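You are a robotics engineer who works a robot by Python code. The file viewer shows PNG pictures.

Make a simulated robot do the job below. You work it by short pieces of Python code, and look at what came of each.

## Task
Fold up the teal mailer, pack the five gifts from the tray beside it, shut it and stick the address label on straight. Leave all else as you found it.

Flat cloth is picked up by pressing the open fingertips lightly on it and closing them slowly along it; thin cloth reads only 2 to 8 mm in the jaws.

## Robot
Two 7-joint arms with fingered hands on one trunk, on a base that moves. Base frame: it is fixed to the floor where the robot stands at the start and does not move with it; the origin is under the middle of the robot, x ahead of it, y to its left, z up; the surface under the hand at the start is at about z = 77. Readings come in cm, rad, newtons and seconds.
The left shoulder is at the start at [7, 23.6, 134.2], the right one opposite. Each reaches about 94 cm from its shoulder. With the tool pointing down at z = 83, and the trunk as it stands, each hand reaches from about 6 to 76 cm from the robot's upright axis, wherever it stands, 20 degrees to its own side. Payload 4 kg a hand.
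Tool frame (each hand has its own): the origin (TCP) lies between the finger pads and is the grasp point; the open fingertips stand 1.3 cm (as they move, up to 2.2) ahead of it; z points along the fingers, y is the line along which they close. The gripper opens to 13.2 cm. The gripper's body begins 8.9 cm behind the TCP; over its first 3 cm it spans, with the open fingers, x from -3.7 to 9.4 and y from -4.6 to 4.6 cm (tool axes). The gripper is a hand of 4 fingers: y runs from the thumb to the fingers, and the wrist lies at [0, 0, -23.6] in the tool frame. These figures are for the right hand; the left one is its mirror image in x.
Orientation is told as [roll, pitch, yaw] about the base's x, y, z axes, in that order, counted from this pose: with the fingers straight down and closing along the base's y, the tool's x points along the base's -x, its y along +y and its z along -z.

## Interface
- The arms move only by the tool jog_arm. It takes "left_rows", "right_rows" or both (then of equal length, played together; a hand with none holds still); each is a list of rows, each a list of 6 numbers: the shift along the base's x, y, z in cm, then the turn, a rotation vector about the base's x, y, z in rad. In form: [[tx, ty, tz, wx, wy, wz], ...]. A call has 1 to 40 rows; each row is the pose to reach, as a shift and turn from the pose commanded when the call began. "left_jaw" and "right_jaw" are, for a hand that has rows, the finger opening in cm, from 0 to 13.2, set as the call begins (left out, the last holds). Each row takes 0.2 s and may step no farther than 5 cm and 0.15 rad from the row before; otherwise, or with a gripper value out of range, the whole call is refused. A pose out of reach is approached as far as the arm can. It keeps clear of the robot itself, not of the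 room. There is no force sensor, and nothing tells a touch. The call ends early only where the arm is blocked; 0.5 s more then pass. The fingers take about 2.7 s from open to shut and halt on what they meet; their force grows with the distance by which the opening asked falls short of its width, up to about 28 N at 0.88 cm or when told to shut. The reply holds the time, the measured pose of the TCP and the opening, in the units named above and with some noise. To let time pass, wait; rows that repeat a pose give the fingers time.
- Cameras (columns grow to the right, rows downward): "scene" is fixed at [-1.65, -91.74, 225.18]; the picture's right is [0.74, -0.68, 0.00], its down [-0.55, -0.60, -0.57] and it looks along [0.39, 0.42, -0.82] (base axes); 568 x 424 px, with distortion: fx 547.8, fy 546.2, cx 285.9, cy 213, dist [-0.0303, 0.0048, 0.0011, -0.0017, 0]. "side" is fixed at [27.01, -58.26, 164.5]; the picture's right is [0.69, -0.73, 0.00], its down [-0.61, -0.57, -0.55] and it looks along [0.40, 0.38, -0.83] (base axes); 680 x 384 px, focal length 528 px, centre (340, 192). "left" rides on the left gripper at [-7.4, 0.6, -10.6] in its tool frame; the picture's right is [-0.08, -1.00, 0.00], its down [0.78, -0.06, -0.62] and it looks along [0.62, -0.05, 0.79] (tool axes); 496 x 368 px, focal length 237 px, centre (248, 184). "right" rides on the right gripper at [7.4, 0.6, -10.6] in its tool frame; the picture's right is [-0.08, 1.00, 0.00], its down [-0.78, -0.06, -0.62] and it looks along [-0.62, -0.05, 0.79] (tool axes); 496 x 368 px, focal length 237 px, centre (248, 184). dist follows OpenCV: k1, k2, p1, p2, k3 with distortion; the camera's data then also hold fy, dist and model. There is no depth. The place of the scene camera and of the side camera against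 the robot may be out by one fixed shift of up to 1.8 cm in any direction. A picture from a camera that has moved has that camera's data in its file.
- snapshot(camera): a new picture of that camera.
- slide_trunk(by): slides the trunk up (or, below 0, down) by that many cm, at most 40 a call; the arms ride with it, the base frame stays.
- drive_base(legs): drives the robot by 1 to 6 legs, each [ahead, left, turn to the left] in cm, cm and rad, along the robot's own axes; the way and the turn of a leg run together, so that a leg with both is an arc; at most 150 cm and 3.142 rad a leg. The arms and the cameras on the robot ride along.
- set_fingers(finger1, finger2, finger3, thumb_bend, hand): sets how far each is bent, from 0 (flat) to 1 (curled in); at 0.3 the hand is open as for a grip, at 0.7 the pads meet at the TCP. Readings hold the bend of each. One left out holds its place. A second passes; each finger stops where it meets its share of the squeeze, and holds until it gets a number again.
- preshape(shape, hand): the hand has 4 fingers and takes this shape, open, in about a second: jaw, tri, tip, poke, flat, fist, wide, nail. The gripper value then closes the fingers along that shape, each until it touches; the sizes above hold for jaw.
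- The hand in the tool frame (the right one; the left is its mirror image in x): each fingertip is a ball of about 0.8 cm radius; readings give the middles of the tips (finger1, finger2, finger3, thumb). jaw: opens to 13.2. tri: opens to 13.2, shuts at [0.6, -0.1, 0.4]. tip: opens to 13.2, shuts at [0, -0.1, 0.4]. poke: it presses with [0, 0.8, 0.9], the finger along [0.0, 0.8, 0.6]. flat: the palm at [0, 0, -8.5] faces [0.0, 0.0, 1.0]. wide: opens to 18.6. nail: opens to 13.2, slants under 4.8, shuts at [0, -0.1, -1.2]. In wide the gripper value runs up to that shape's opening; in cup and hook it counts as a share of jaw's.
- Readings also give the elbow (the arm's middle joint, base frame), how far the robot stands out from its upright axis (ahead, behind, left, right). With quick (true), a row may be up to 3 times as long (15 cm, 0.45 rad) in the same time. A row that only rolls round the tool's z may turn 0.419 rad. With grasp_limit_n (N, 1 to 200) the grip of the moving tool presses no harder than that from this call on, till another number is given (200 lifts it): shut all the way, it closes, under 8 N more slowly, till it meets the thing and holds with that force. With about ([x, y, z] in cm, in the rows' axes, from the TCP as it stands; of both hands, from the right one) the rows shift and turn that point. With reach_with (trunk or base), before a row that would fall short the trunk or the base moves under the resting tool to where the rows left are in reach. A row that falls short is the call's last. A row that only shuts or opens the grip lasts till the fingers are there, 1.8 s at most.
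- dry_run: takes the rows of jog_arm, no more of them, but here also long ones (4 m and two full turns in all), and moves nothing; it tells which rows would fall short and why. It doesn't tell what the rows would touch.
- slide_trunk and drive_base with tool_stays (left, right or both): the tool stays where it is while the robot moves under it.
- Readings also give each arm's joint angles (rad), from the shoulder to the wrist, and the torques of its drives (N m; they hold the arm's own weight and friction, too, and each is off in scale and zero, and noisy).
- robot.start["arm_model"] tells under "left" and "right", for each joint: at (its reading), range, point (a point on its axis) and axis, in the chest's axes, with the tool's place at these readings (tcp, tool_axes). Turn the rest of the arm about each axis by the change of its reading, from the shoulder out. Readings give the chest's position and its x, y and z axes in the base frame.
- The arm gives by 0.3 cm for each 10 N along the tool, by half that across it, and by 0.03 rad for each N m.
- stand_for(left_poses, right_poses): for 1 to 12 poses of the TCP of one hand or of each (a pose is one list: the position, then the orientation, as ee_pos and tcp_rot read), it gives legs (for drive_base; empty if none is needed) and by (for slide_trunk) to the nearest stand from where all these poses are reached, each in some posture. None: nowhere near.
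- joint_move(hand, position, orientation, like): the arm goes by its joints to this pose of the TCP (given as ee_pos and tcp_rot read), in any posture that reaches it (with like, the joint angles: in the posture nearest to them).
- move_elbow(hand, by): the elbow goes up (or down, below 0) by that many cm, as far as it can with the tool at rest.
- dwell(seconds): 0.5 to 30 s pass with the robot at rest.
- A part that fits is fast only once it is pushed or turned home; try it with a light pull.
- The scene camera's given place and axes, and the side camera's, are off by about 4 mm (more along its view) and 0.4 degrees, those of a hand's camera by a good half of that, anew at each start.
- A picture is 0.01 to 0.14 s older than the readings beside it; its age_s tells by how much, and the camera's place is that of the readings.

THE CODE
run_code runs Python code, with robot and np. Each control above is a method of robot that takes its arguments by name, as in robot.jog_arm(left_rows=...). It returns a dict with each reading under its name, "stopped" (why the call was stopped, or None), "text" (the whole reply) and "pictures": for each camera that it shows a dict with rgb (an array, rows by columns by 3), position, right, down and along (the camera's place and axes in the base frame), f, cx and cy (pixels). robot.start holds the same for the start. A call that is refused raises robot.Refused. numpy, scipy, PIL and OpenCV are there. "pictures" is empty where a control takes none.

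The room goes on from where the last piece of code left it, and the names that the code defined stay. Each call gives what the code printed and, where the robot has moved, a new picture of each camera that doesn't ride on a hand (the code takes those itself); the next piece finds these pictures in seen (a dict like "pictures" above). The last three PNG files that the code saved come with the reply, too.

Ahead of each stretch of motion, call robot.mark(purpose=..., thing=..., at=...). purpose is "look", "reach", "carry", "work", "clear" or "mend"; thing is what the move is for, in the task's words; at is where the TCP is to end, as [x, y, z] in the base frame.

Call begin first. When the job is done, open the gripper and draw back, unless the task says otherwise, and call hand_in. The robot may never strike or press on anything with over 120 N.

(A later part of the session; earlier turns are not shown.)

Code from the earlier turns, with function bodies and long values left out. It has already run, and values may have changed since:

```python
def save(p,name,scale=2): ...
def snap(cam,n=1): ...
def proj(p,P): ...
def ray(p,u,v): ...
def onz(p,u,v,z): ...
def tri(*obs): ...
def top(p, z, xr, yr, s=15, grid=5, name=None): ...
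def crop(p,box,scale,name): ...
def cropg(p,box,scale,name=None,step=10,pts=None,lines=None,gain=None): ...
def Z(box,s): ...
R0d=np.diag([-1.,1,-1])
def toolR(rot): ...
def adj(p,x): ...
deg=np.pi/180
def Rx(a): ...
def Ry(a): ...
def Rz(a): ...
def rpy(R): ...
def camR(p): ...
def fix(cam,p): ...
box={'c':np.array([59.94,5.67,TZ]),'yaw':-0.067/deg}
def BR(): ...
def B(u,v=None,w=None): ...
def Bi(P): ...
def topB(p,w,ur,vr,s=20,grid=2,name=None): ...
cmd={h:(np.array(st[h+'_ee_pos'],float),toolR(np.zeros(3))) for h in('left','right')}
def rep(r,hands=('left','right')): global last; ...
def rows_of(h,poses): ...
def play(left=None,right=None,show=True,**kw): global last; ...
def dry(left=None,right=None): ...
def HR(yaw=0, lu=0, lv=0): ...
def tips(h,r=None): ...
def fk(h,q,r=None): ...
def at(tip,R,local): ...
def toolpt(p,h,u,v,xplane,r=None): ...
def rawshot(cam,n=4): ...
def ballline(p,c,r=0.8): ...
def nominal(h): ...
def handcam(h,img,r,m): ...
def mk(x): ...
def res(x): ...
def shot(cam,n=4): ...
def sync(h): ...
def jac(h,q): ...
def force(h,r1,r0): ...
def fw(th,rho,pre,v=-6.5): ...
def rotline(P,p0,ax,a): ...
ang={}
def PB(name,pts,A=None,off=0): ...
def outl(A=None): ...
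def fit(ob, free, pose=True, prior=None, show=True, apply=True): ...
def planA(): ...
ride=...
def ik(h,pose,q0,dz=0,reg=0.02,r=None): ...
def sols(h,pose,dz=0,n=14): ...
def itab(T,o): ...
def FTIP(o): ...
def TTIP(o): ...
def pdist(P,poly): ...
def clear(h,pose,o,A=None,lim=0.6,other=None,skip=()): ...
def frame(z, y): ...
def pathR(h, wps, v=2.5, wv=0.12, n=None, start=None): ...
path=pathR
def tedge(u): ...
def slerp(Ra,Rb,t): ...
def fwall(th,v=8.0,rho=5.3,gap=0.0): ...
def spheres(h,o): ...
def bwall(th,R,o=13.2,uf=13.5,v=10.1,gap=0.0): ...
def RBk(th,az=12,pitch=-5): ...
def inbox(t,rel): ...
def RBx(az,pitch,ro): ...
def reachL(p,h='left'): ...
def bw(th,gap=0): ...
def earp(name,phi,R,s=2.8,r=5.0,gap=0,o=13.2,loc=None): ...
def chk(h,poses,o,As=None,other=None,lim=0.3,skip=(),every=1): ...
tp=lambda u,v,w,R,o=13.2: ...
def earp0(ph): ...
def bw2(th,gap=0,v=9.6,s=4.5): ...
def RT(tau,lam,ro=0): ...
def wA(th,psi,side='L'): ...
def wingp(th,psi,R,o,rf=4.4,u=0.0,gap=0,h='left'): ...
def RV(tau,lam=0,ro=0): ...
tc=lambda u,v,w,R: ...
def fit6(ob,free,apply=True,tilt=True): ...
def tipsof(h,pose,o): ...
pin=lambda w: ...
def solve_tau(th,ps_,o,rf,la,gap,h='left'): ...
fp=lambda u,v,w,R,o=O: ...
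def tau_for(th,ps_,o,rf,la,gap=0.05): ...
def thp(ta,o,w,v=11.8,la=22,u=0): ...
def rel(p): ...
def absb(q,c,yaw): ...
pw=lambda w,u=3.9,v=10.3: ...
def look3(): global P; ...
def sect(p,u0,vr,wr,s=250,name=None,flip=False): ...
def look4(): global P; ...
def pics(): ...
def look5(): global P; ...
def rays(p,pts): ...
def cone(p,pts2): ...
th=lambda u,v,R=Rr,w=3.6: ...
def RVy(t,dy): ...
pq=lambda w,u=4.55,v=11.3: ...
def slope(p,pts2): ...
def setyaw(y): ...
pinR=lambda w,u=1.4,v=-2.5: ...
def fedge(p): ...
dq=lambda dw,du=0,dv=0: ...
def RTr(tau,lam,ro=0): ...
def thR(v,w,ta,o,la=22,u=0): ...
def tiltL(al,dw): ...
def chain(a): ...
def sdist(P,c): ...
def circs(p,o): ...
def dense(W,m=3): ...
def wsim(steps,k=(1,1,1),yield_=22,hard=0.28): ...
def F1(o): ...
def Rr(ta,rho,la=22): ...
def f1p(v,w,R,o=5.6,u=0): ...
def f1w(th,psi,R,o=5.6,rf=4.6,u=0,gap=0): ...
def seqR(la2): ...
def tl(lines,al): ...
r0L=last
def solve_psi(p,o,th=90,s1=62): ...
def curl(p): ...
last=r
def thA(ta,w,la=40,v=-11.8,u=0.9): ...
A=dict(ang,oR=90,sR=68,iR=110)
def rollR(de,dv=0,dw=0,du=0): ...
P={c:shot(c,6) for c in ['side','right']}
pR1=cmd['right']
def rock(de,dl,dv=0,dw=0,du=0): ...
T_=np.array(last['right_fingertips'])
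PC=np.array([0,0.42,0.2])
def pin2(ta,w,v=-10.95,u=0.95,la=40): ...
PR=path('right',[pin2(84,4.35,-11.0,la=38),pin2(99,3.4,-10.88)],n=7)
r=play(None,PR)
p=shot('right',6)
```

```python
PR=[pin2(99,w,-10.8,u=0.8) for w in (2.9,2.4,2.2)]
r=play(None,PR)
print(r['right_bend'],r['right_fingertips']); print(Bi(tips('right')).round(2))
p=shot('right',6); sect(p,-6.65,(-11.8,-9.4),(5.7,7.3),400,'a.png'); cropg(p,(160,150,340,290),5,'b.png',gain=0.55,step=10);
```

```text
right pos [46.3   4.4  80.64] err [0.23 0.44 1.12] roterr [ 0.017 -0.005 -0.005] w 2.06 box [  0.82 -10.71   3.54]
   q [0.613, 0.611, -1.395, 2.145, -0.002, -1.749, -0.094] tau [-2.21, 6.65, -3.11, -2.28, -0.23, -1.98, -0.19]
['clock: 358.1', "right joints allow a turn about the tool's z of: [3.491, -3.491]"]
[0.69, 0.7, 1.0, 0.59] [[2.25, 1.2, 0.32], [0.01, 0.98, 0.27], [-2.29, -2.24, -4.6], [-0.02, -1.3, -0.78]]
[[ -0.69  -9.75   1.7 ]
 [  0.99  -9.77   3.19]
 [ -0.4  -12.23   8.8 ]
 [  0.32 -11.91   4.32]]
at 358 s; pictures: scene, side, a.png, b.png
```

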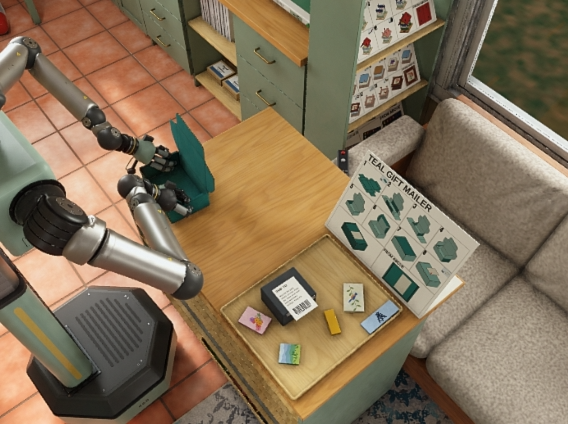

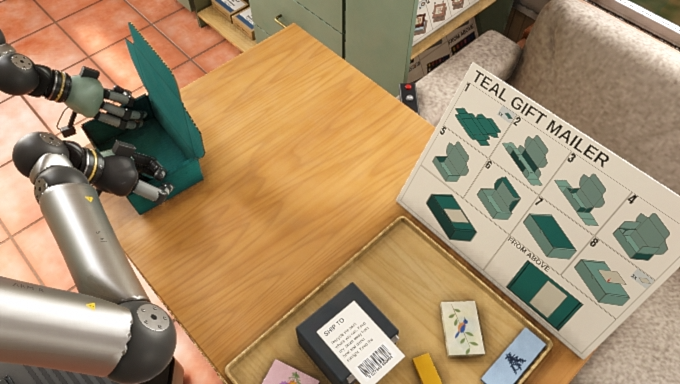

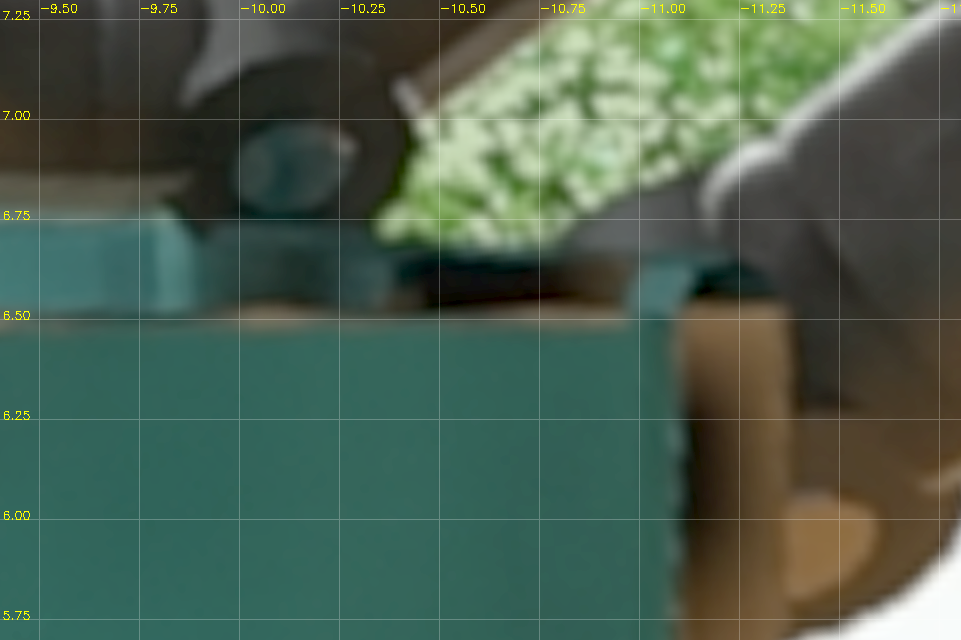

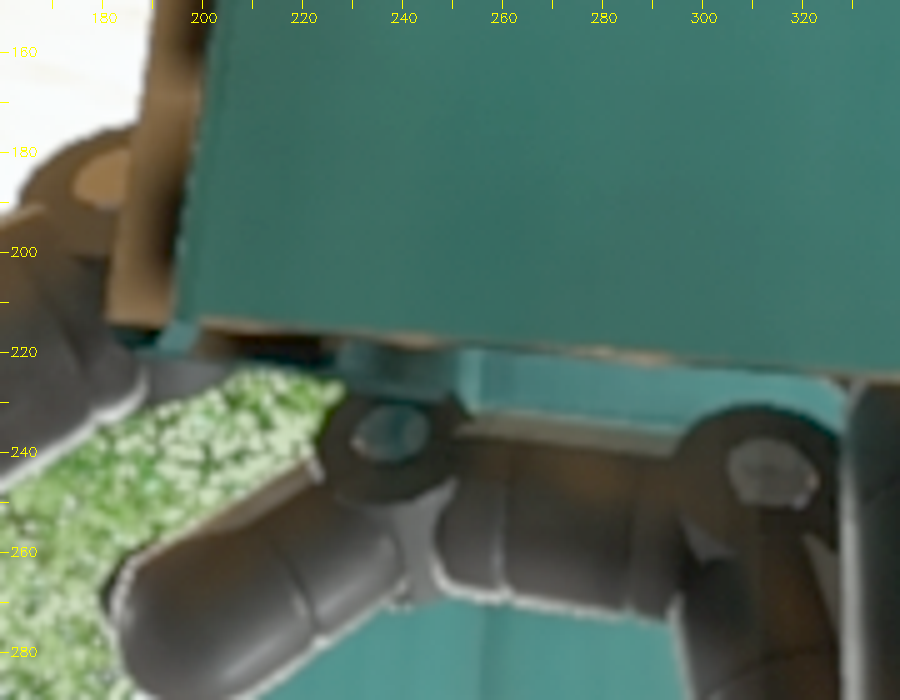

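```python
P={c:shot(c,12) for c in ['scene','side']}
cropg(P['scene'],(215,230,410,405),6,'a.png',step=10)
cropg(P['side'],(220,210,570,384),4,'b.png',step=10)
top(P['scene'],79.0,(26,78),(-70,-24),s=20,grid=5,name='c.png');
```

```text
at 358 s; pictures: a.png, b.png, c.png
```

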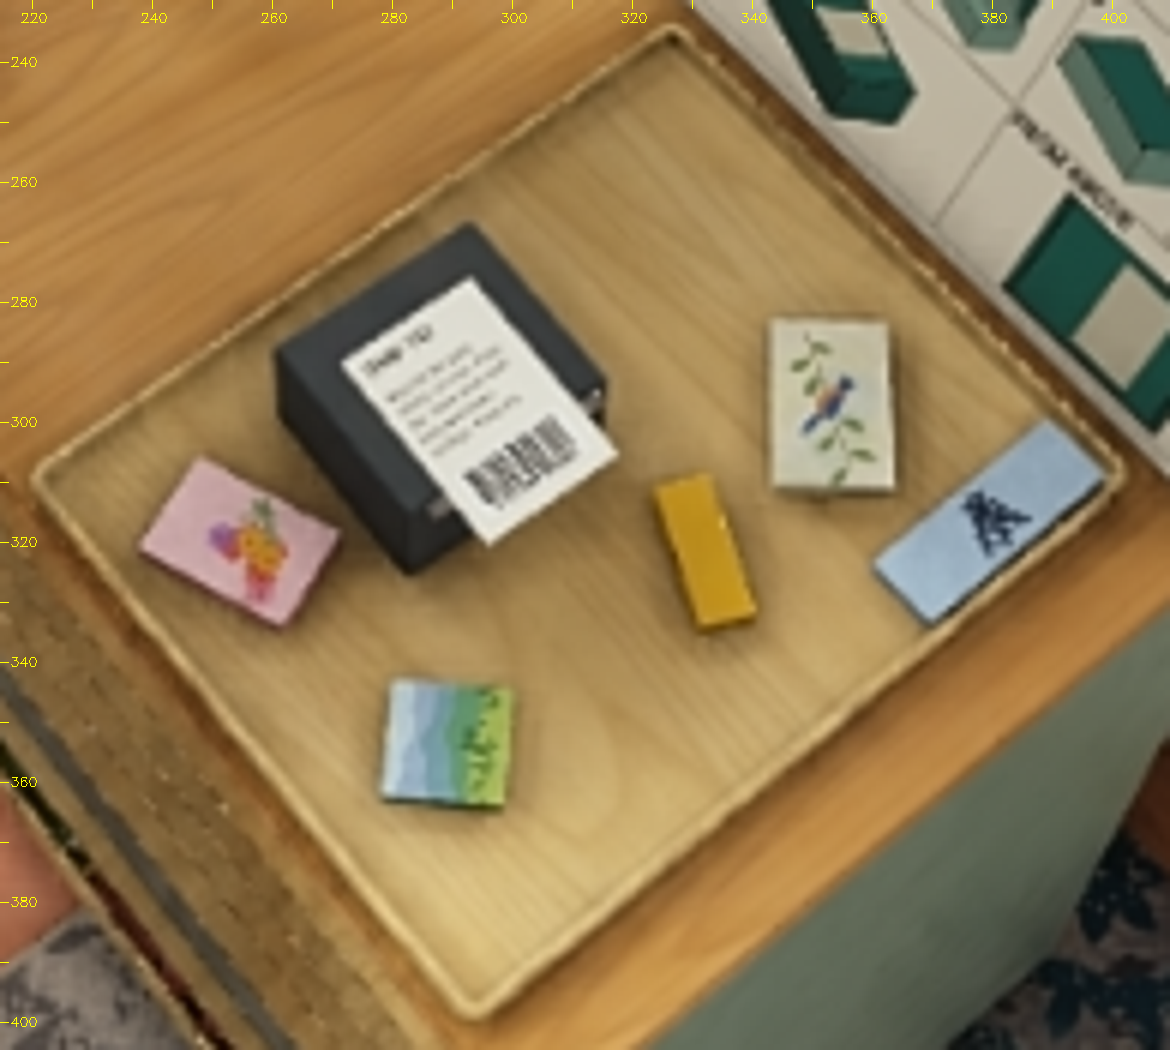

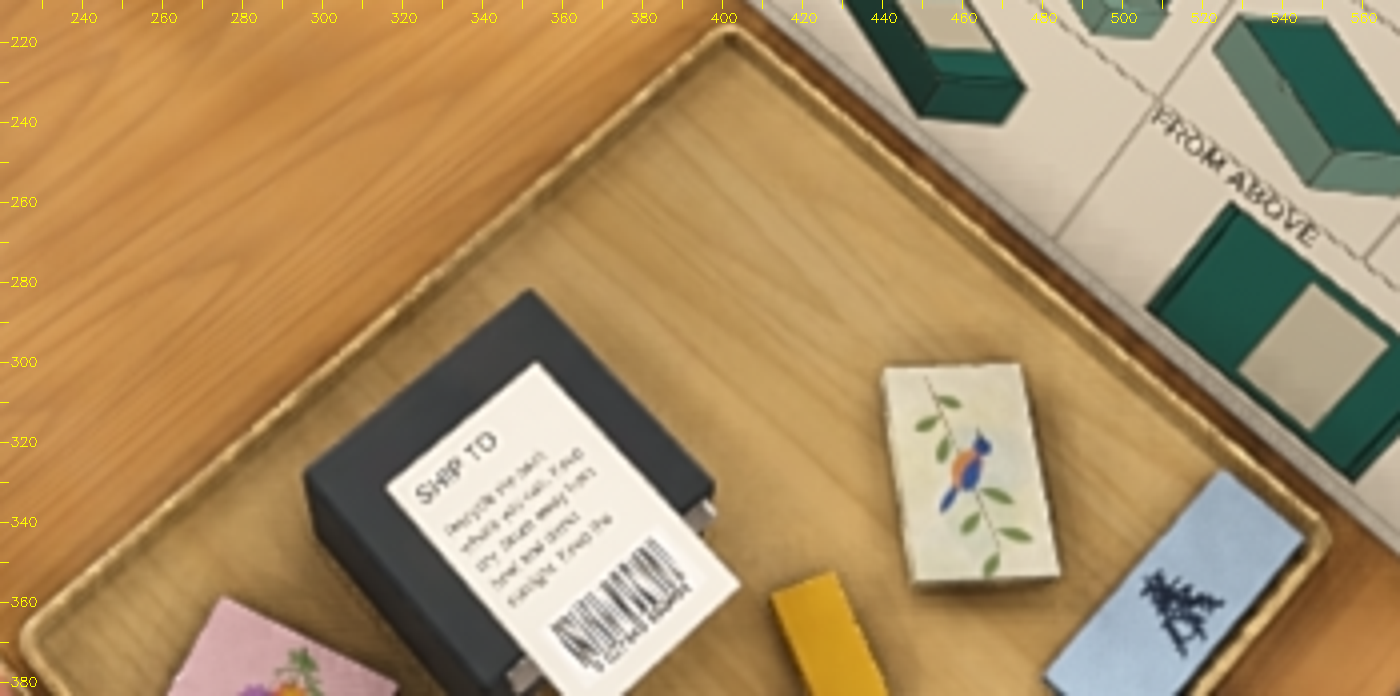

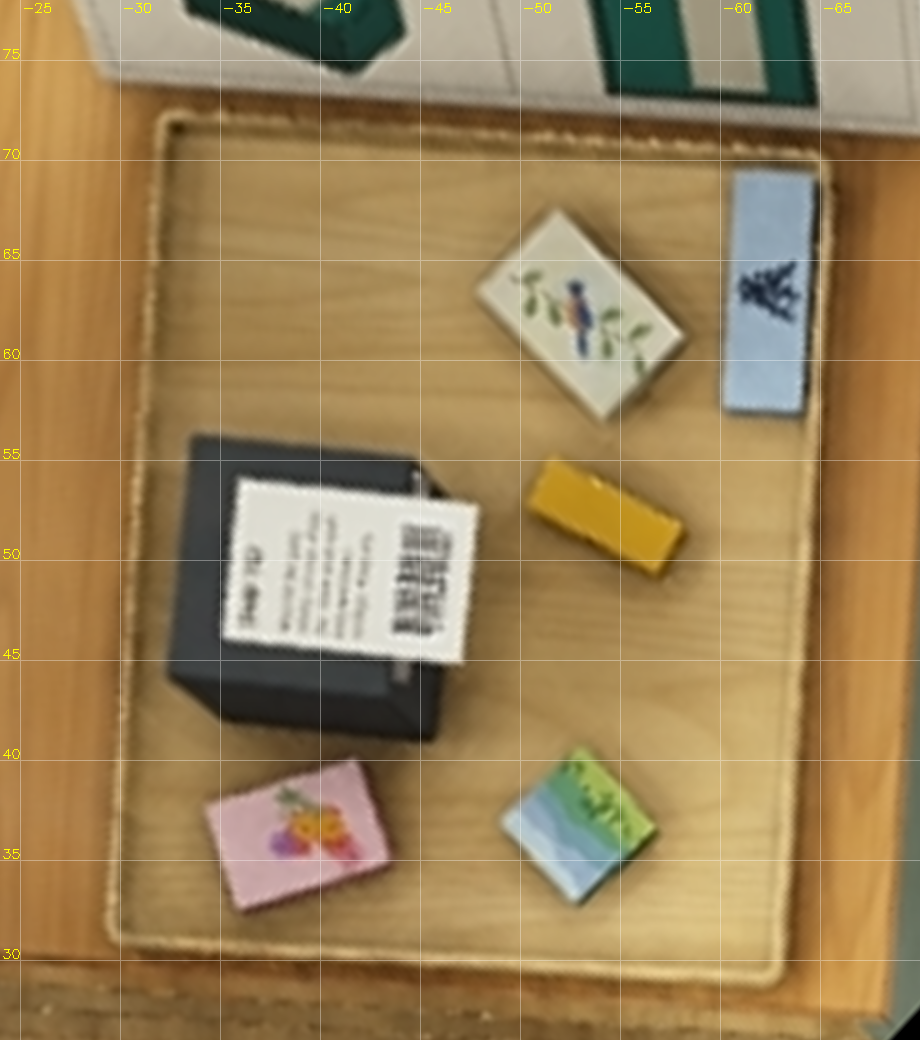

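```python
act={h:(np.array(last[h+'_ee_pos']),toolR(last[h+'_tcp_rot'])) for h in cmd}
act['right']=(act['right'][0]+[0,0,0.6]+BR()@np.array([0,-0.1,0]),cmd['right'][1]); act['left']=(act['left'][0]+[0,0,0.15],cmd['left'][1])
def carry(h,dx,dy,dz,dyaw):
    Q=Rz(dyaw); return (box['c']+Q@(act[h][0]-box['c'])+[dx,dy,dz],Q@act[h][1])
W_=[(0,0,0,0),(0,0,0.8,0),(0.9,0,1.3,2),(2.3,0,1.4,4.8),(3.6,0,1.4,7.6),(4.4,0,1.4,9.2),(4.5,0,1.4,9.5)]
PL=[carry('left',*w) for w in W_]; PR=[carry('right',*w) for w in W_]
dry(PL,PR)
robot.mark(purpose='carry',thing='the mailer, to beside the tray',at=[float(x) for x in PR[-1][0]+[0,-22,-1.4]])
r=play(PL,PR)
print(r['left_bend'],r['right_bend'],r['right_fingertips'])
box['c']=box['c']+[4.5,0,0]; box['yaw']+=9.5
ang.update(oR=90,sR=88,iR=92,F=88,Bk=85,lid=2)
P={c:shot(c,6) for c in ['scene','side']}
up=lambda L,z:[np.array(l)+[0,0,z] for l in L]
cropg(P['side'],(70,0,270,240),4,'a.png',lines=up(outl(),1.4),gain=0.8);
```

```text
every row is in reach
left fingertips at the last pose, as now bent (base frame): [[55.3, 23.9, 80.1], [56.8, 24.2, 81.8], [54.8, 29.0, 86.5], [56.7, 26.5, 81.6]]
right fingertips at the last pose, as now bent (base frame): [[51.0, 5.2, 80.7], [52.8, 5.2, 82.2], [51.4, 2.8, 87.8], [52.1, 3.1, 83.4]]
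left pos [56.62 25.53 81.75] err [ 0.04 -0.09 -0.04] roterr [-0.004  0.004 -0.002] w 1.76 box [ 7.31 11.89  4.65]
   q [1.354, 0.75, -1.995, 2.039, -0.339, -0.944, 0.749] tau [18.77, 3.92, 8.67, 0.81, 1.14, -0.78, 0.08]
right pos [52.57  4.39 82.63] err [-0.01  0.12 -0.01] roterr [ 0.002 -0.001 -0.001] w 2.29 box [ 7.   -9.63  5.53]
   q [0.487, 0.586, -1.108, 2.089, 0.003, -1.585, -0.48] tau [12.37, 2.91, 7.41, 4.19, 0.64, -1.03, -0.13]
['clock: 360.1', "left joints allow a turn about the tool's z of: [4.189, -4.538]", "right joints allow a turn about the tool's z of: [4.363, -3.316]"]
[0.66, 0.67, 1.0, 0.69] [0.7, 0.7, 0.99, 0.53] [[2.3, 1.01, 0.36], [0.0, 0.85, 0.28], [-2.29, -2.05, -4.32], [-0.02, -1.58, -1.26]]
at 360 s; pictures: scene, side, a.png
```

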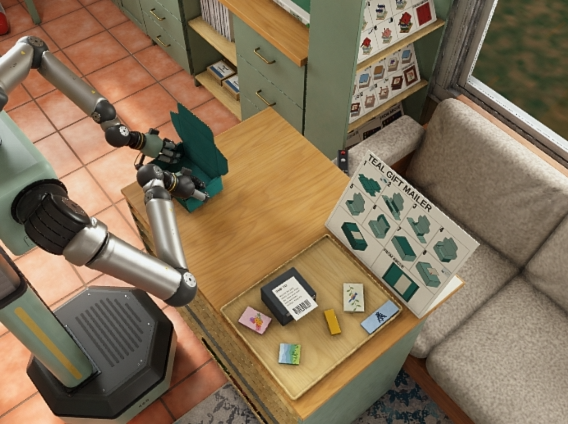

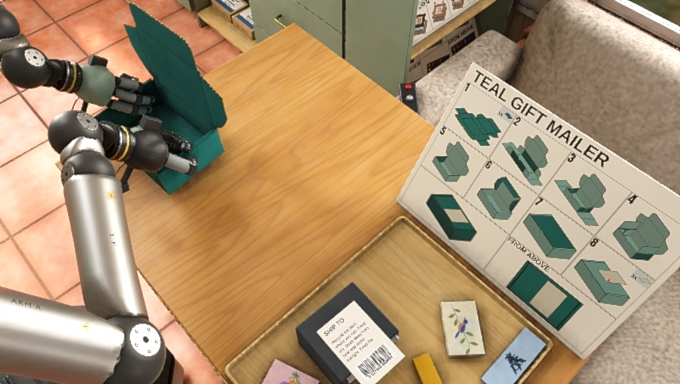

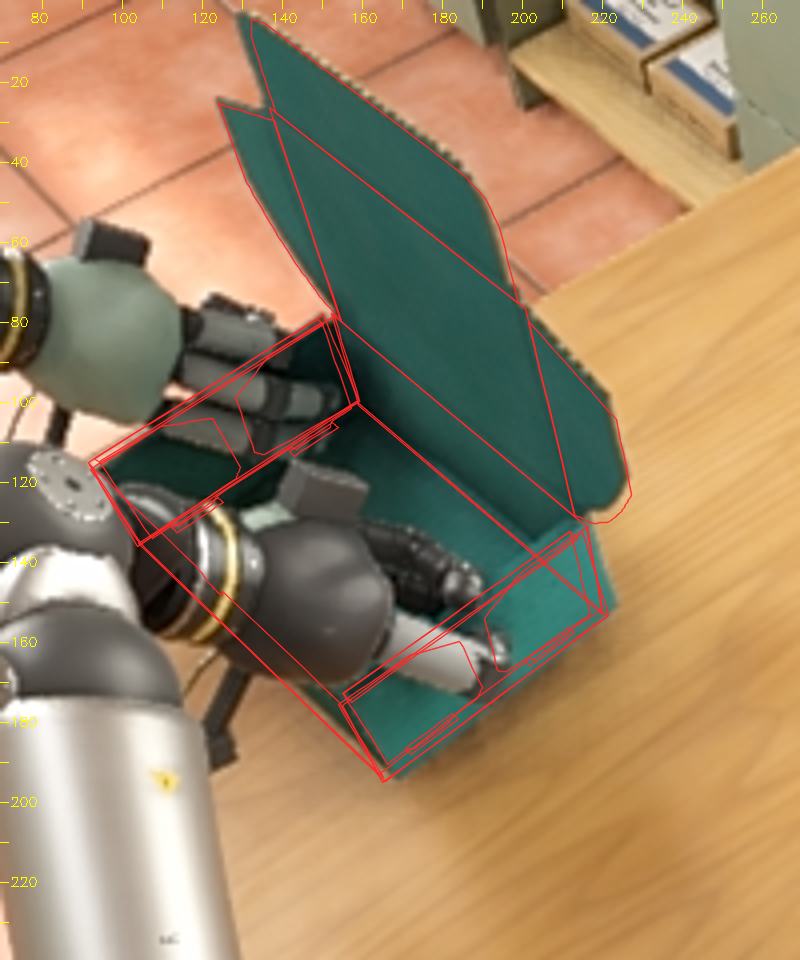

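```python
b0=np.array(last['robot x, y, heading']); e0={h:np.array(last[h+'_ee_pos']) for h in cmd}
r=ride(robot.drive_base,legs=[[0,-22,0]])
b1=np.array(r['robot x, y, heading']); d=np.mean([np.array(r[h+'_ee_pos'])-e0[h] for h in cmd],0); print(d,b1-b0)
box['c']=box['c']+[d[0],d[1],0]; box['yaw']+=np.degrees(b1[2]-b0[2]); print(box)
print(r['left_bend'],r['right_bend'],r['right_fingertips'])
P={c:shot(c,6) for c in ['scene','side']}
cropg(P['side'],(140,40,380,330),3,'a.png',lines=up(outl(),1.4),gain=0.8);
cropg(P['scene'],(150,130,310,300),6,'b.png',lines=up(outl(),1.4),gain=0.8);
```

```text
left pos [56.34  3.59 81.83] err [ 0.04 -0.09 -0.04] roterr [-0.004  0.004 -0.002] w 1.75 box [  4.59 -11.46   4.73]
   q [1.344, 0.707, -1.972, 2.026, -0.391, -0.976, 0.789] tau [18.35, 3.8, 8.45, -0.34, 0.69, -1.17, 0.23]
right pos [ 52.5  -17.43  82.96] err [-0.01  0.12 -0.01] roterr [ 0.002 -0.001 -0.001] w 2.39 box [  0.93 -32.52   5.86]
   q [0.449, 0.623, -1.072, 2.107, 0.014, -1.543, -0.499] tau [11.18, 4.96, 8.41, 3.6, 0.92, -1.39, -0.17]
['clock: 362.3']
[-0.04, -6.93, -0.0] [0.27, -4.55, 123.56]
[ -0.175 -21.88    0.205] [  0.13  -22.21    0.003]
{'c': array([51.68 , -6.787, 77.1  ]), 'yaw': -0.3313353514505899}
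[0.66, 0.67, 1.0, 0.69] [0.71, 0.71, 1.0, 0.5] [[2.23, 0.79, 0.24], [0.02, 0.7, 0.24], [-2.28, -2.13, -4.54], [0.01, -1.83, -1.5]]
at 362 s; pictures: scene, side, a.png, b.png
```

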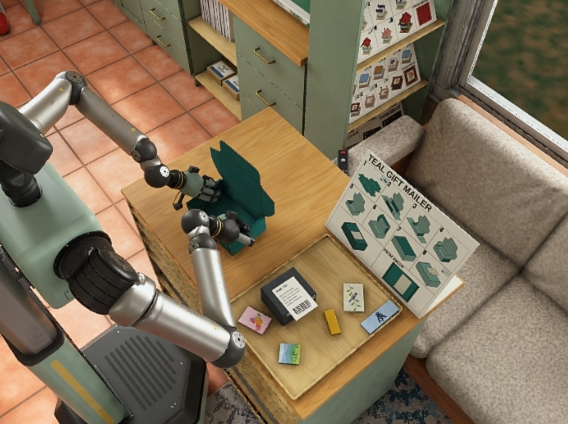

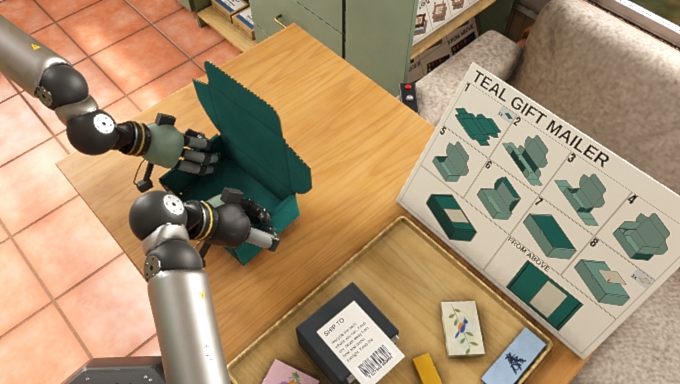

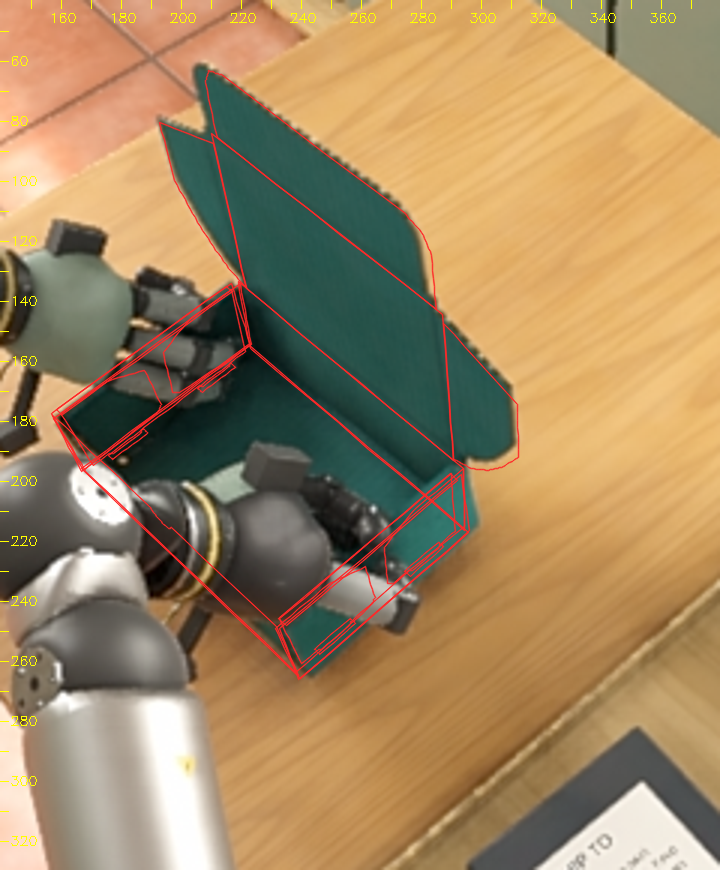

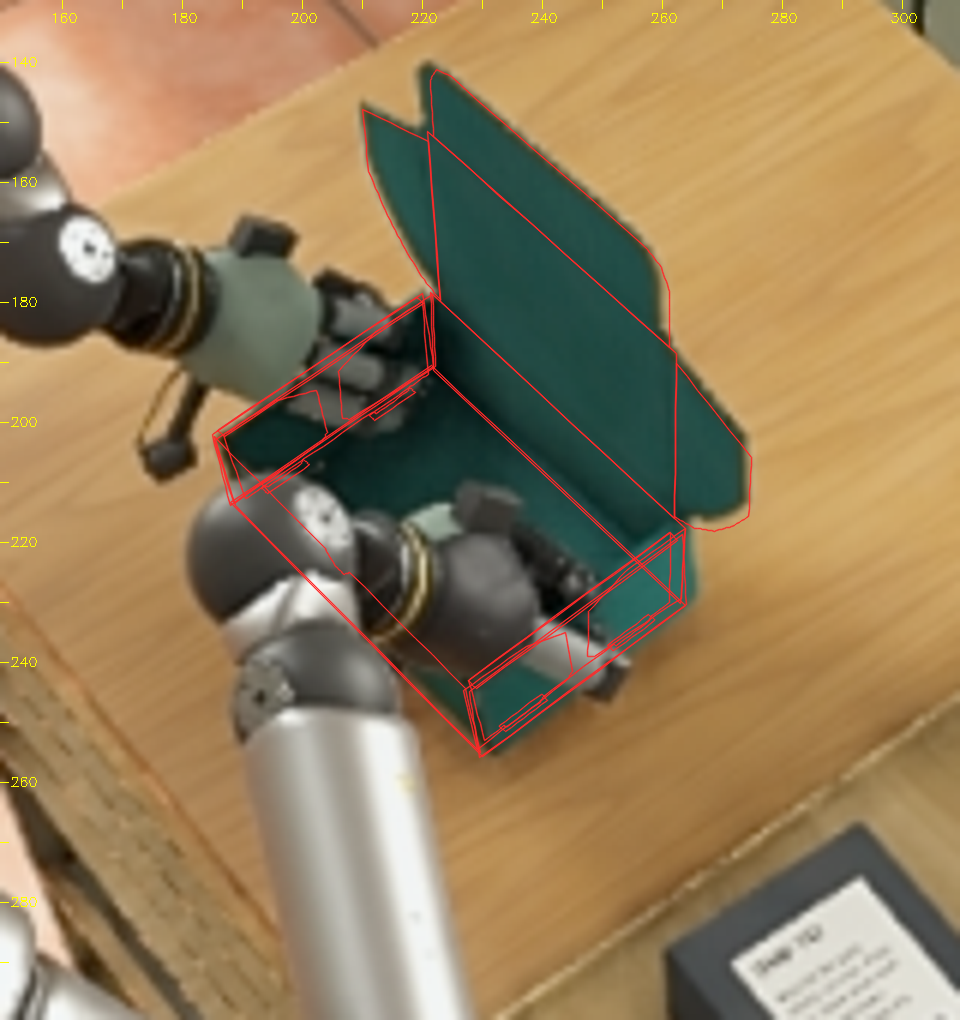

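```python
pl,pr=cmd['left'],cmd['right']
dl=2.95-Bi(pl[0])[2]; dr=3.6-Bi(pr[0])[2]; print(dl,dr)
PL=[(pl[0]+[0,0,dl*s],pl[1]) for s in (0.3,0.65,0.9,1)]; PR=[(pr[0]+[0,0,dr*s],pr[1]) for s in (0.3,0.65,0.9,1)]
robot.mark(purpose='carry',thing='the mailer, to beside the tray',at=[float(x) for x in PR[-1][0]])
r=play(PL,PR,grasp_limit_n=14)
print(r['right_bend'],r['right_fingertips'])
robot.mark(purpose='clear',thing='the mailer',at=[float(x) for x in PR[-1][0]])
r=robot.set_fingers(hand='right',finger1=0.6,finger2=0.6,thumb_bend=0.58); rep(r,['right']); print(r['right_bend'],r['right_fingertips'],Bi(tips('right')).round(2))
P={c:shot(c,6) for c in ['scene','side','right']}
cropg(P['side'],(140,40,380,330),3,'a.png',lines=outl(),gain=0.8);
sect(P['right'],-6.65,(-11.8,-9.4),(5.7,7.3),400,'b.png'); cropg(P['right'],(0,0,496,368),2,'c.png',gain=0.55,step=20);
```

```text
-1.82000000000001 -2.2700000000000045
left pos [56.34  3.4  80.32] err [ 0.04 -0.28  0.27] roterr [-0.007  0.005 -0.001] w 1.75 box [ 4.6  10.21  3.22]
   q [1.319, 0.696, -2.002, 1.998, -0.302, -0.972, 0.726] tau [17.43, 3.47, 7.68, 0.58, 0.65, -0.81, 0.17]
right pos [ 52.53 -17.47  80.79] err [0.02 0.08 0.09] roterr [ 0.012 -0.001  0.006] w 2.46 box [  0.91 -10.68   3.69]
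   q [0.478, 0.639, -1.141, 2.065, 0.01, -1.491, -0.433] tau [11.14, 3.75, 8.2, 3.93, 0.75, -1.16, -0.18]
['clock: 363.4', "left joints allow a turn about the tool's z of: [4.189, -4.538]", "right joints allow a turn about the tool's z of: [4.363, -3.665]"]
[0.71, 0.72, 1.0, 0.5] [[2.32, 0.72, 0.27], [-0.02, 0.52, 0.18], [-2.25, -2.14, -4.58], [0.07, -1.87, -1.75]]
right pos [ 52.56 -17.64  80.76] err [ 0.05 -0.09  0.06] roterr [ 0.002 -0.002  0.   ] w 3.13 box [  0.94 -10.85   3.66]
   q [0.487, 0.642, -1.152, 2.063, 0.009, -1.499, -0.429] tau [11.71, 0.97, 6.67, 5.0, 0.75, 0.27, 0.02]
['clock: 364.7']
[0.62, 0.63, 1.0, 0.54] [[2.3, 2.19, 0.24], [-0.02, 2.04, 0.33], [-2.33, -2.31, -4.59], [0.01, -1.61, -0.91]] [[ -0.65  -8.94   1.66]
 [  1.18  -8.87   3.1 ]
 [ -0.25 -12.32   8.97]
 [  0.34 -12.32   4.6 ]]
at 365 s; pictures: scene, side, a.png, b.png, c.png
```

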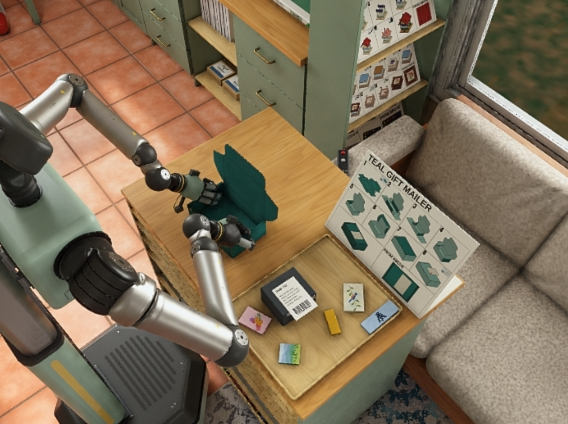

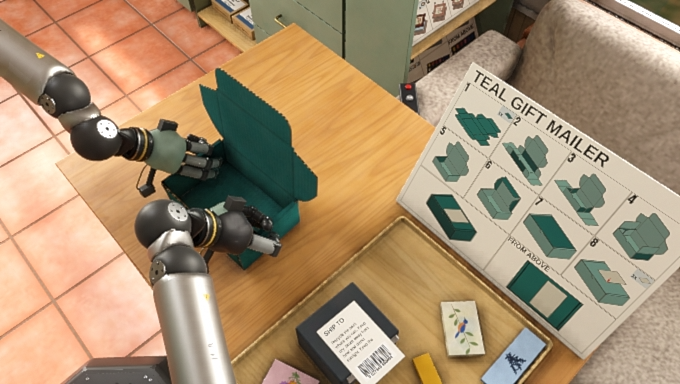

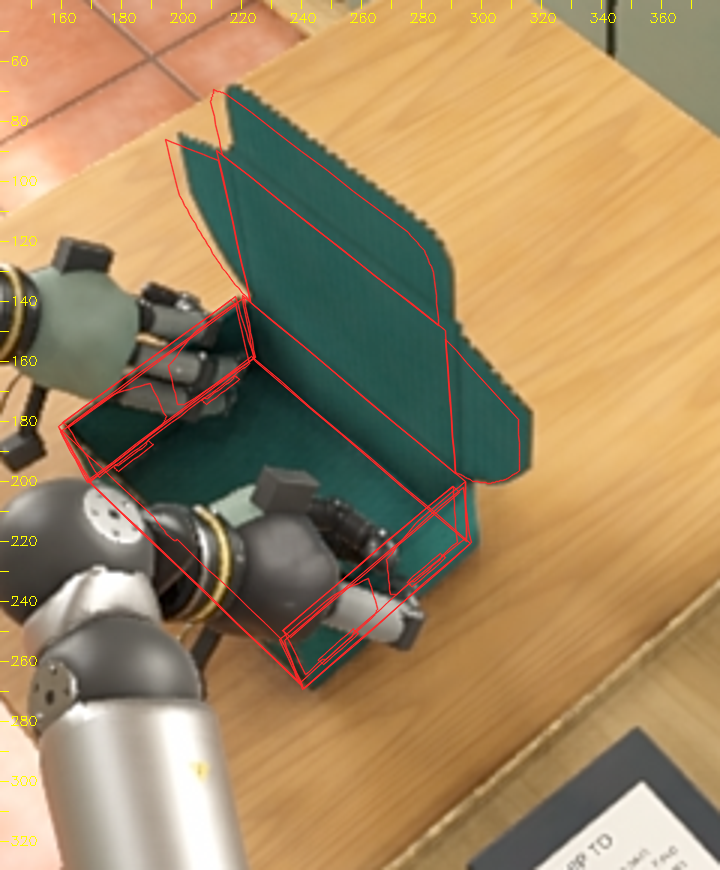

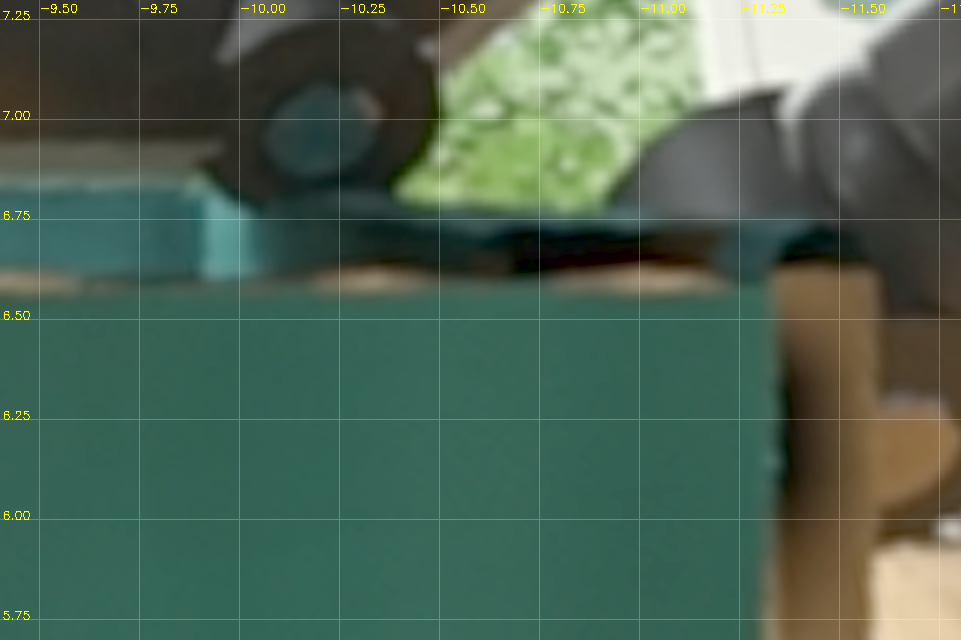

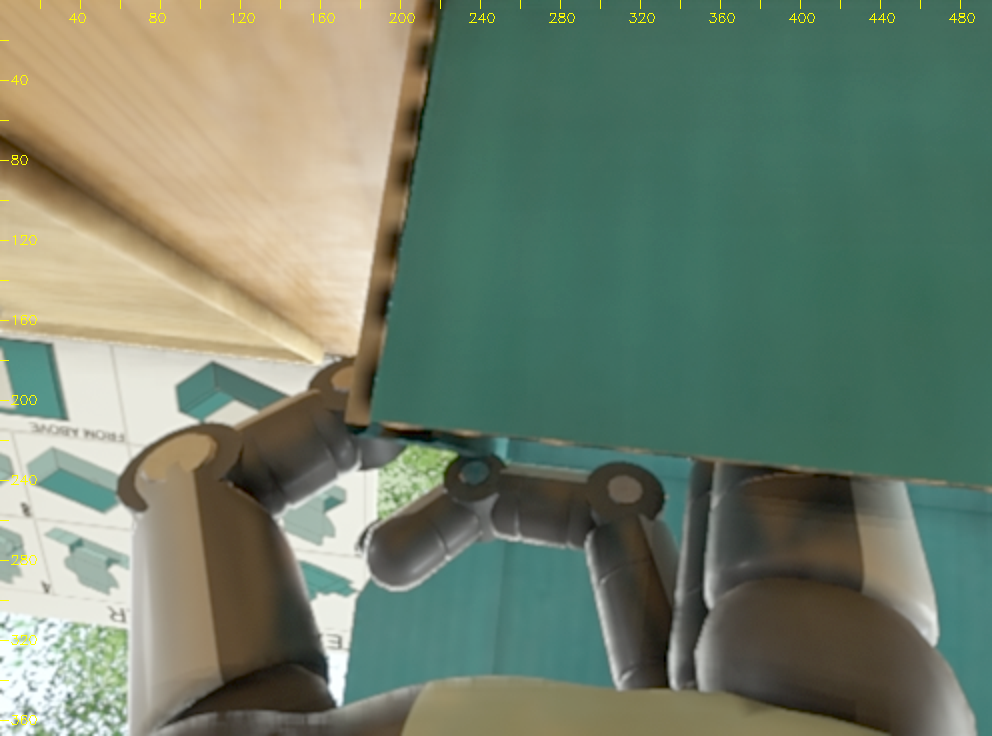

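```python
r=robot.set_fingers(hand='left',finger1=0.6,finger2=0.6,thumb_bend=0.6); rep(r); print(r['left_bend'],r['left_fingertips'],r['right_bend'],r['right_fingertips'])
print(Bi(tips('right')).round(2),Bi(tips('left')).round(2),r['chest position'])
P={c:shot(c,12) for c in ['scene','side']}
zc=Z((215,230),6); zd=Z((220,210),4); C_,S_=P['scene'],P['side']
for nme,a,b in [('bird',(768,318),(882,368)),('bird',(888,321),(1019,363)),('bird',(895,489),(1061,576)),('bird',(773,486),(913,582)),('blue',(1047,421),(1222,469)),('blue',(1105,478),(1304,538)),('blue',(873,566),(1043,678)),('yel',(653,486),(771,595)),('yel',(707,474),(833,573)),('pink',(201,456),(224,598)),('pink',(342,533),(399,684)),
   ('label',(470,277),(537,362)),('label',(342,362),(386,487)),('label',(619,454),(741,583)),('disp',(467,222),(528,288)),('disp',(274,350),(303,474)),('rim',(671,29),(728,30)),('rim',(1122,476),(1328,535)),('rim',(36,478),(24,642))]:
    X,e=tri((C_,*zc(*a)),(S_,*zd(*b))); print(nme,X.round(2),np.round(e,1).tolist())
```

```text
left pos [56.38  3.54 80.37] err [ 0.08 -0.14  0.32] roterr [-0.006  0.003 -0.001] w 3.69 box [ 4.64 10.35  3.27]
   q [1.319, 0.702, -2.004, 2.0, -0.298, -0.97, 0.724] tau [16.35, 1.3, 7.46, 1.71, 1.01, 0.23, 0.08]
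right pos [ 52.55 -17.68  80.79] err [ 0.04 -0.13  0.09] roterr [ 0.    -0.002 -0.001] w 3.05 box [  0.93 -10.89   3.69]
   q [0.487, 0.644, -1.152, 2.063, 0.01, -1.499, -0.429] tau [11.32, 0.2, 6.8, 5.25, 0.72, 0.54, -0.02]
['clock: 365.7']
[0.6, 0.61, 1.0, 0.6] [[-2.34, 2.39, 0.52], [-0.02, 2.33, 0.44], [2.34, -2.18, -4.89], [0.05, -2.25, 0.08]] [0.61, 0.61, 1.0, 0.6] [[2.24, 2.52, 0.29], [0.01, 2.26, 0.39], [-2.34, -2.29, -4.47], [-0.01, -1.37, -0.69]]
[[ -0.57  -8.66   1.64]
 [  1.19  -8.71   3.03]
 [ -0.18 -12.35   8.92]
 [  0.49 -12.15   4.44]] [[ 3.19  7.65  1.83]
 [ 4.81  8.    3.47]
 [ 3.04 13.71  7.78]
 [ 4.85 12.53  2.75]] [0.24, -4.6, 123.56]
bird [ 63.31 -47.71  79.28] [[0.1, -0.0], [-0.1, 0.1]]
bird [ 67.64 -51.81  79.01] [[-0.1, 0.1], [0.2, -0.2]]
bird [ 61.18 -58.27  79.23] [[0.1, -0.1], [-0.1, 0.1]]
bird [ 57.12 -54.06  78.79] [[0.0, -0.0], [0.0, 0.0]]
blue [ 69.82 -60.64  78.23] [[0.1, -0.2], [-0.2, 0.3]]
blue [ 69.46 -64.64  78.52] [[0.2, -0.2], [-0.2, 0.4]]
blue [ 57.79 -60.06  78.29] [[-0.1, 0.1], [0.2, -0.2]]
yel [ 52.7  -50.25  79.21] [[-0.0, 0.0], [0.0, -0.0]]
yel [ 55.16 -51.5   78.95] [[0.0, 0.0], [0.0, -0.0]]
pink [ 37.68 -34.43  79.47] [[0.0, -0.0], [0.0, -0.0]]
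pink [ 40.21 -41.71  78.64] [[-0.1, -0.0], [0.3, -0.0]]
label [ 51.61 -38.43  85.58] [[0.1, -0.0], [-0.1, 0.0]]
label [ 44.02 -37.65  85.64] [[-0.1, -0.0], [0.3, -0.0]]
label [ 50.52 -49.72  85.08] [[0.0, -0.0], [-0.0, 0.0]]
disp [ 53.93 -35.81  84.72] [[0.2, -0.1], [-0.3, 0.1]]
disp [ 42.33 -34.75  84.93] [[-0.0, -0.0], [0.0, -0.0]]
rim [ 71.97 -32.27  78.96] [[-0.1, 0.1], [0.1, -0.2]]
rim [ 69.88 -65.24  79.15] [[0.2, -0.3], [-0.3, 0.5]]
rim [ 31.14 -29.87  79.28] [[-0.0, -0.0], [0.0, -0.0]]
at 366 s; pictures: scene, side
```

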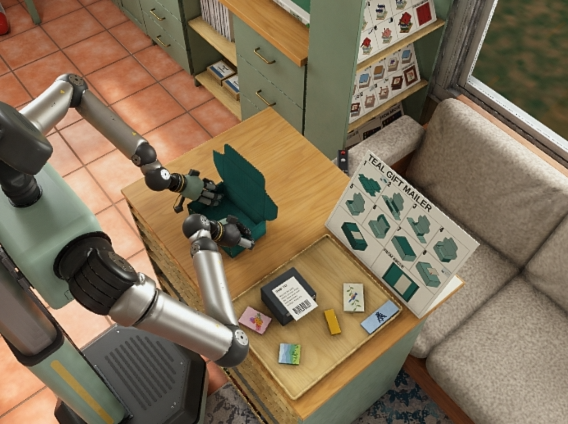

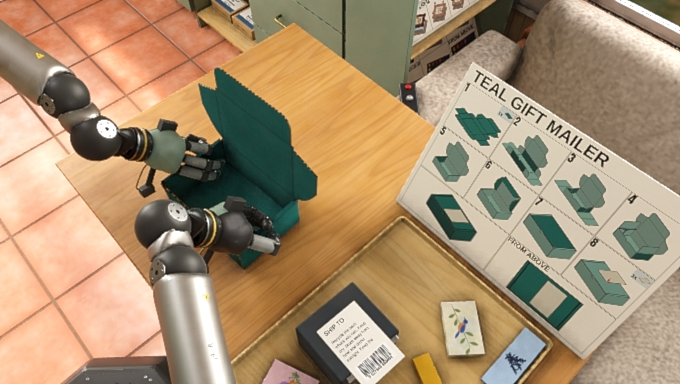

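```python
def RVl(tau,lam=0,ro=0):
    t,l=tau*deg,lam*deg
    return frame((np.sin(l)*np.cos(t),-np.cos(l)*np.cos(t),-np.sin(t)),(np.cos(l),np.sin(l),0))@Rz(-ro)
def DN(yaw): return Rz(yaw)@R0d
gz=79.0
def corners(cam,pix,z): return np.array([onz(cam,*q,z) for q in pix])
def rect(Q):
    c=Q.mean(0); a=(Q[1]-Q[0]+Q[2]-Q[3])/2; b=(Q[3]-Q[0]+Q[2]-Q[1])/2
    la,lb=np.linalg.norm(a),np.linalg.norm(b); an=np.degrees(np.arctan2(a[1],a[0])); bn=np.degrees(np.arctan2(b[1],b[0]))
    print('c',c.round(2),'a %.2f at %.1f  b %.2f at %.1f'%(la,an,lb,bn)); return c,la,an,lb,bn
G={'pink':[(201,456),(342,533),(282,627),(139,545)],'land':[(392,680),(514,688),(503,805),(382,797)],'yel':[(707,474),(756,615),(700,628),(653,486)],'bird':[(888,321),(895,489),(773,486),(768,318)],'blue':[(1047,421),(873,566),(929,623),(1105,478)]}
GR={}
for k,v in G.items():
    print(k,end=' '); GR[k]=rect(corners(C_,[zc(*q) for q in v],78.35 if k=='blue' else 79.0))
c=GR['pink'][0]; yw=GR['pink'][2]+90
pl,pr=cmd['left'],cmd['right']
hov=(np.r_[c[:2],86.5],DN(yw))
PR=path('right',[(pr[0]+[0,-0.1,2.5],pr[1]),(pr[0]+[-0.5,-0.6,6],slerp(pr[1],hov[1],0.1)),(np.array([45,-25,91.]),slerp(pr[1],hov[1],0.5)),(np.array([37.5,-35.5,90.]),slerp(pr[1],hov[1],0.92)),hov],v=3.0,wv=0.12)
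parkL=tc(3,19.5,15,RVl(25,25))
PL=path('left',[(pl[0]+[0,0,3.0],pl[1]),(pl[0]+[-0.6,0.6,6.8],slerp(pl[1],parkL[1],0.08)),tc(2,16,14,slerp(pl[1],parkL[1],0.55)),parkL],v=3.0,wv=0.125)
print(len(PL),len(PR),yw)
ang.update(Bk=84,lid=0)
chk('left',PL,4,lim=0.8,every=1); chk('right',PR[:9],[4,5,6,7,8,9,9.6,9.6,9.6],lim=0.8)
dry(PL,PR)
```

```text
pink c [ 36.37 -38.85  79.  ] a 8.01 at -73.3  b 5.45 at -163.1
land c [ 36.8  -52.87  79.  ] a 5.59 at -46.6  b 5.61 at -137.8
yel c [ 52.22 -54.18  79.  ] a 7.50 at -117.7  b 2.73 at 150.9
bird c [ 62.34 -52.94  79.  ] a 9.10 at -134.8  b 5.93 at 135.7
blue c [ 63.65 -62.3   78.35] a 11.87 at 176.7  b 3.86 at -93.0
24 14 16.730361786937763
0 [ 4.6 10.5  3.6] {'cam/F': -0.48, 'f3dist/Bk': 0.52, 'f3tip/Bk': 0.17, 'f3dist/lid': 0.8, 'f3tip/lid': 0.77, 'cam/eFL': -0.48, 'cam/oL': -0.47, 'cam/sL': -0.06, 'cam/iL': 0.13}
1 [ 4.6 10.5  5.5] {'cam/F': 0.04, 'f3tip/Bk': 0.49, 'f3dist/lid': 0.72, 'f3tip/lid': 0.36, 'cam/eFL': 0.17, 'cam/oL': 0.07, 'cam/sL': 0.36, 'cam/iL': 0.49}
2 [ 4.3 10.7  8.2] {'f3tip/lid': 0.73}
3 [ 3.9 11.2  9.9] {}
4 [ 3.6 11.6 10.7] {}
5 [ 3.3 12.1 11.4] {}
6 [ 3.1 12.6 11.9] {}
7 [ 2.8 13.1 12.4] {}
8 [ 2.6 13.7 12.8] {}
9 [ 2.4 14.2 13.2] {}
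10 [ 2.2 14.8 13.5] {}
11 [ 2.1 15.3 13.7] {}
12 [ 2.  15.7 13.9] {}
13 [ 2.  16.2 14.1] {}
14 [ 2.  16.6 14.2] {}
15 [ 2.  17.  14.4] {}
16 [ 2.1 17.4 14.5] {}
17 [ 2.2 17.8 14.7] {}
18 [ 2.3 18.2 14.8] {}
19 [ 2.4 18.5 14.9] {}
20 [ 2.6 18.9 14.9] {}
21 [ 2.8 19.2 15. ] {}
22 [ 2.9 19.4 15. ] {}
23 [ 3.  19.5 15. ] {}
0 [  0.9 -10.8   4.3] {'f1prox/F': 0.78}
1 [  0.9 -10.9   6.3] {}
2 [  0.5 -11.3   9.3] {}
3 [ -0.6 -12.3  11.1] {}
4 [ -2.6 -14.2  12.6] {}
5 [ -4.9 -16.4  13.6] {}
6 [ -6.9 -18.7  13.9] {}
7 [ -8.8 -21.   13.8] {}
8 [-10.8 -23.5  13.7] {}
right hand would fall short: row 7, 8, 9, 10, 11, 12, 13, 14, 15, 16, 17, 18, 19, 20, 21, 22, 23, 24 (row 7: joint 6 at its end (1 is at the shoulder); short by 2.0 cm and 0.052 rad; another posture of the arm reaches the last pose; with reach_with the robot looks for a place from which the rows are in reach)
left fingertips at the last pose, as now bent (base frame): [[57.8, 12.1, 94.0], [57.3, 12.9, 91.9], [50.7, 16.4, 92.1], [53.0, 11.4, 92.1]]
right fingertips at the last pose, as now bent (base frame): [[33.5, -37.3, 86.0], [35.8, -36.8, 85.9], [39.3, -40.6, 90.8], [36.8, -40.4, 86.9]]
at 366 s; pictures: scene, side
```

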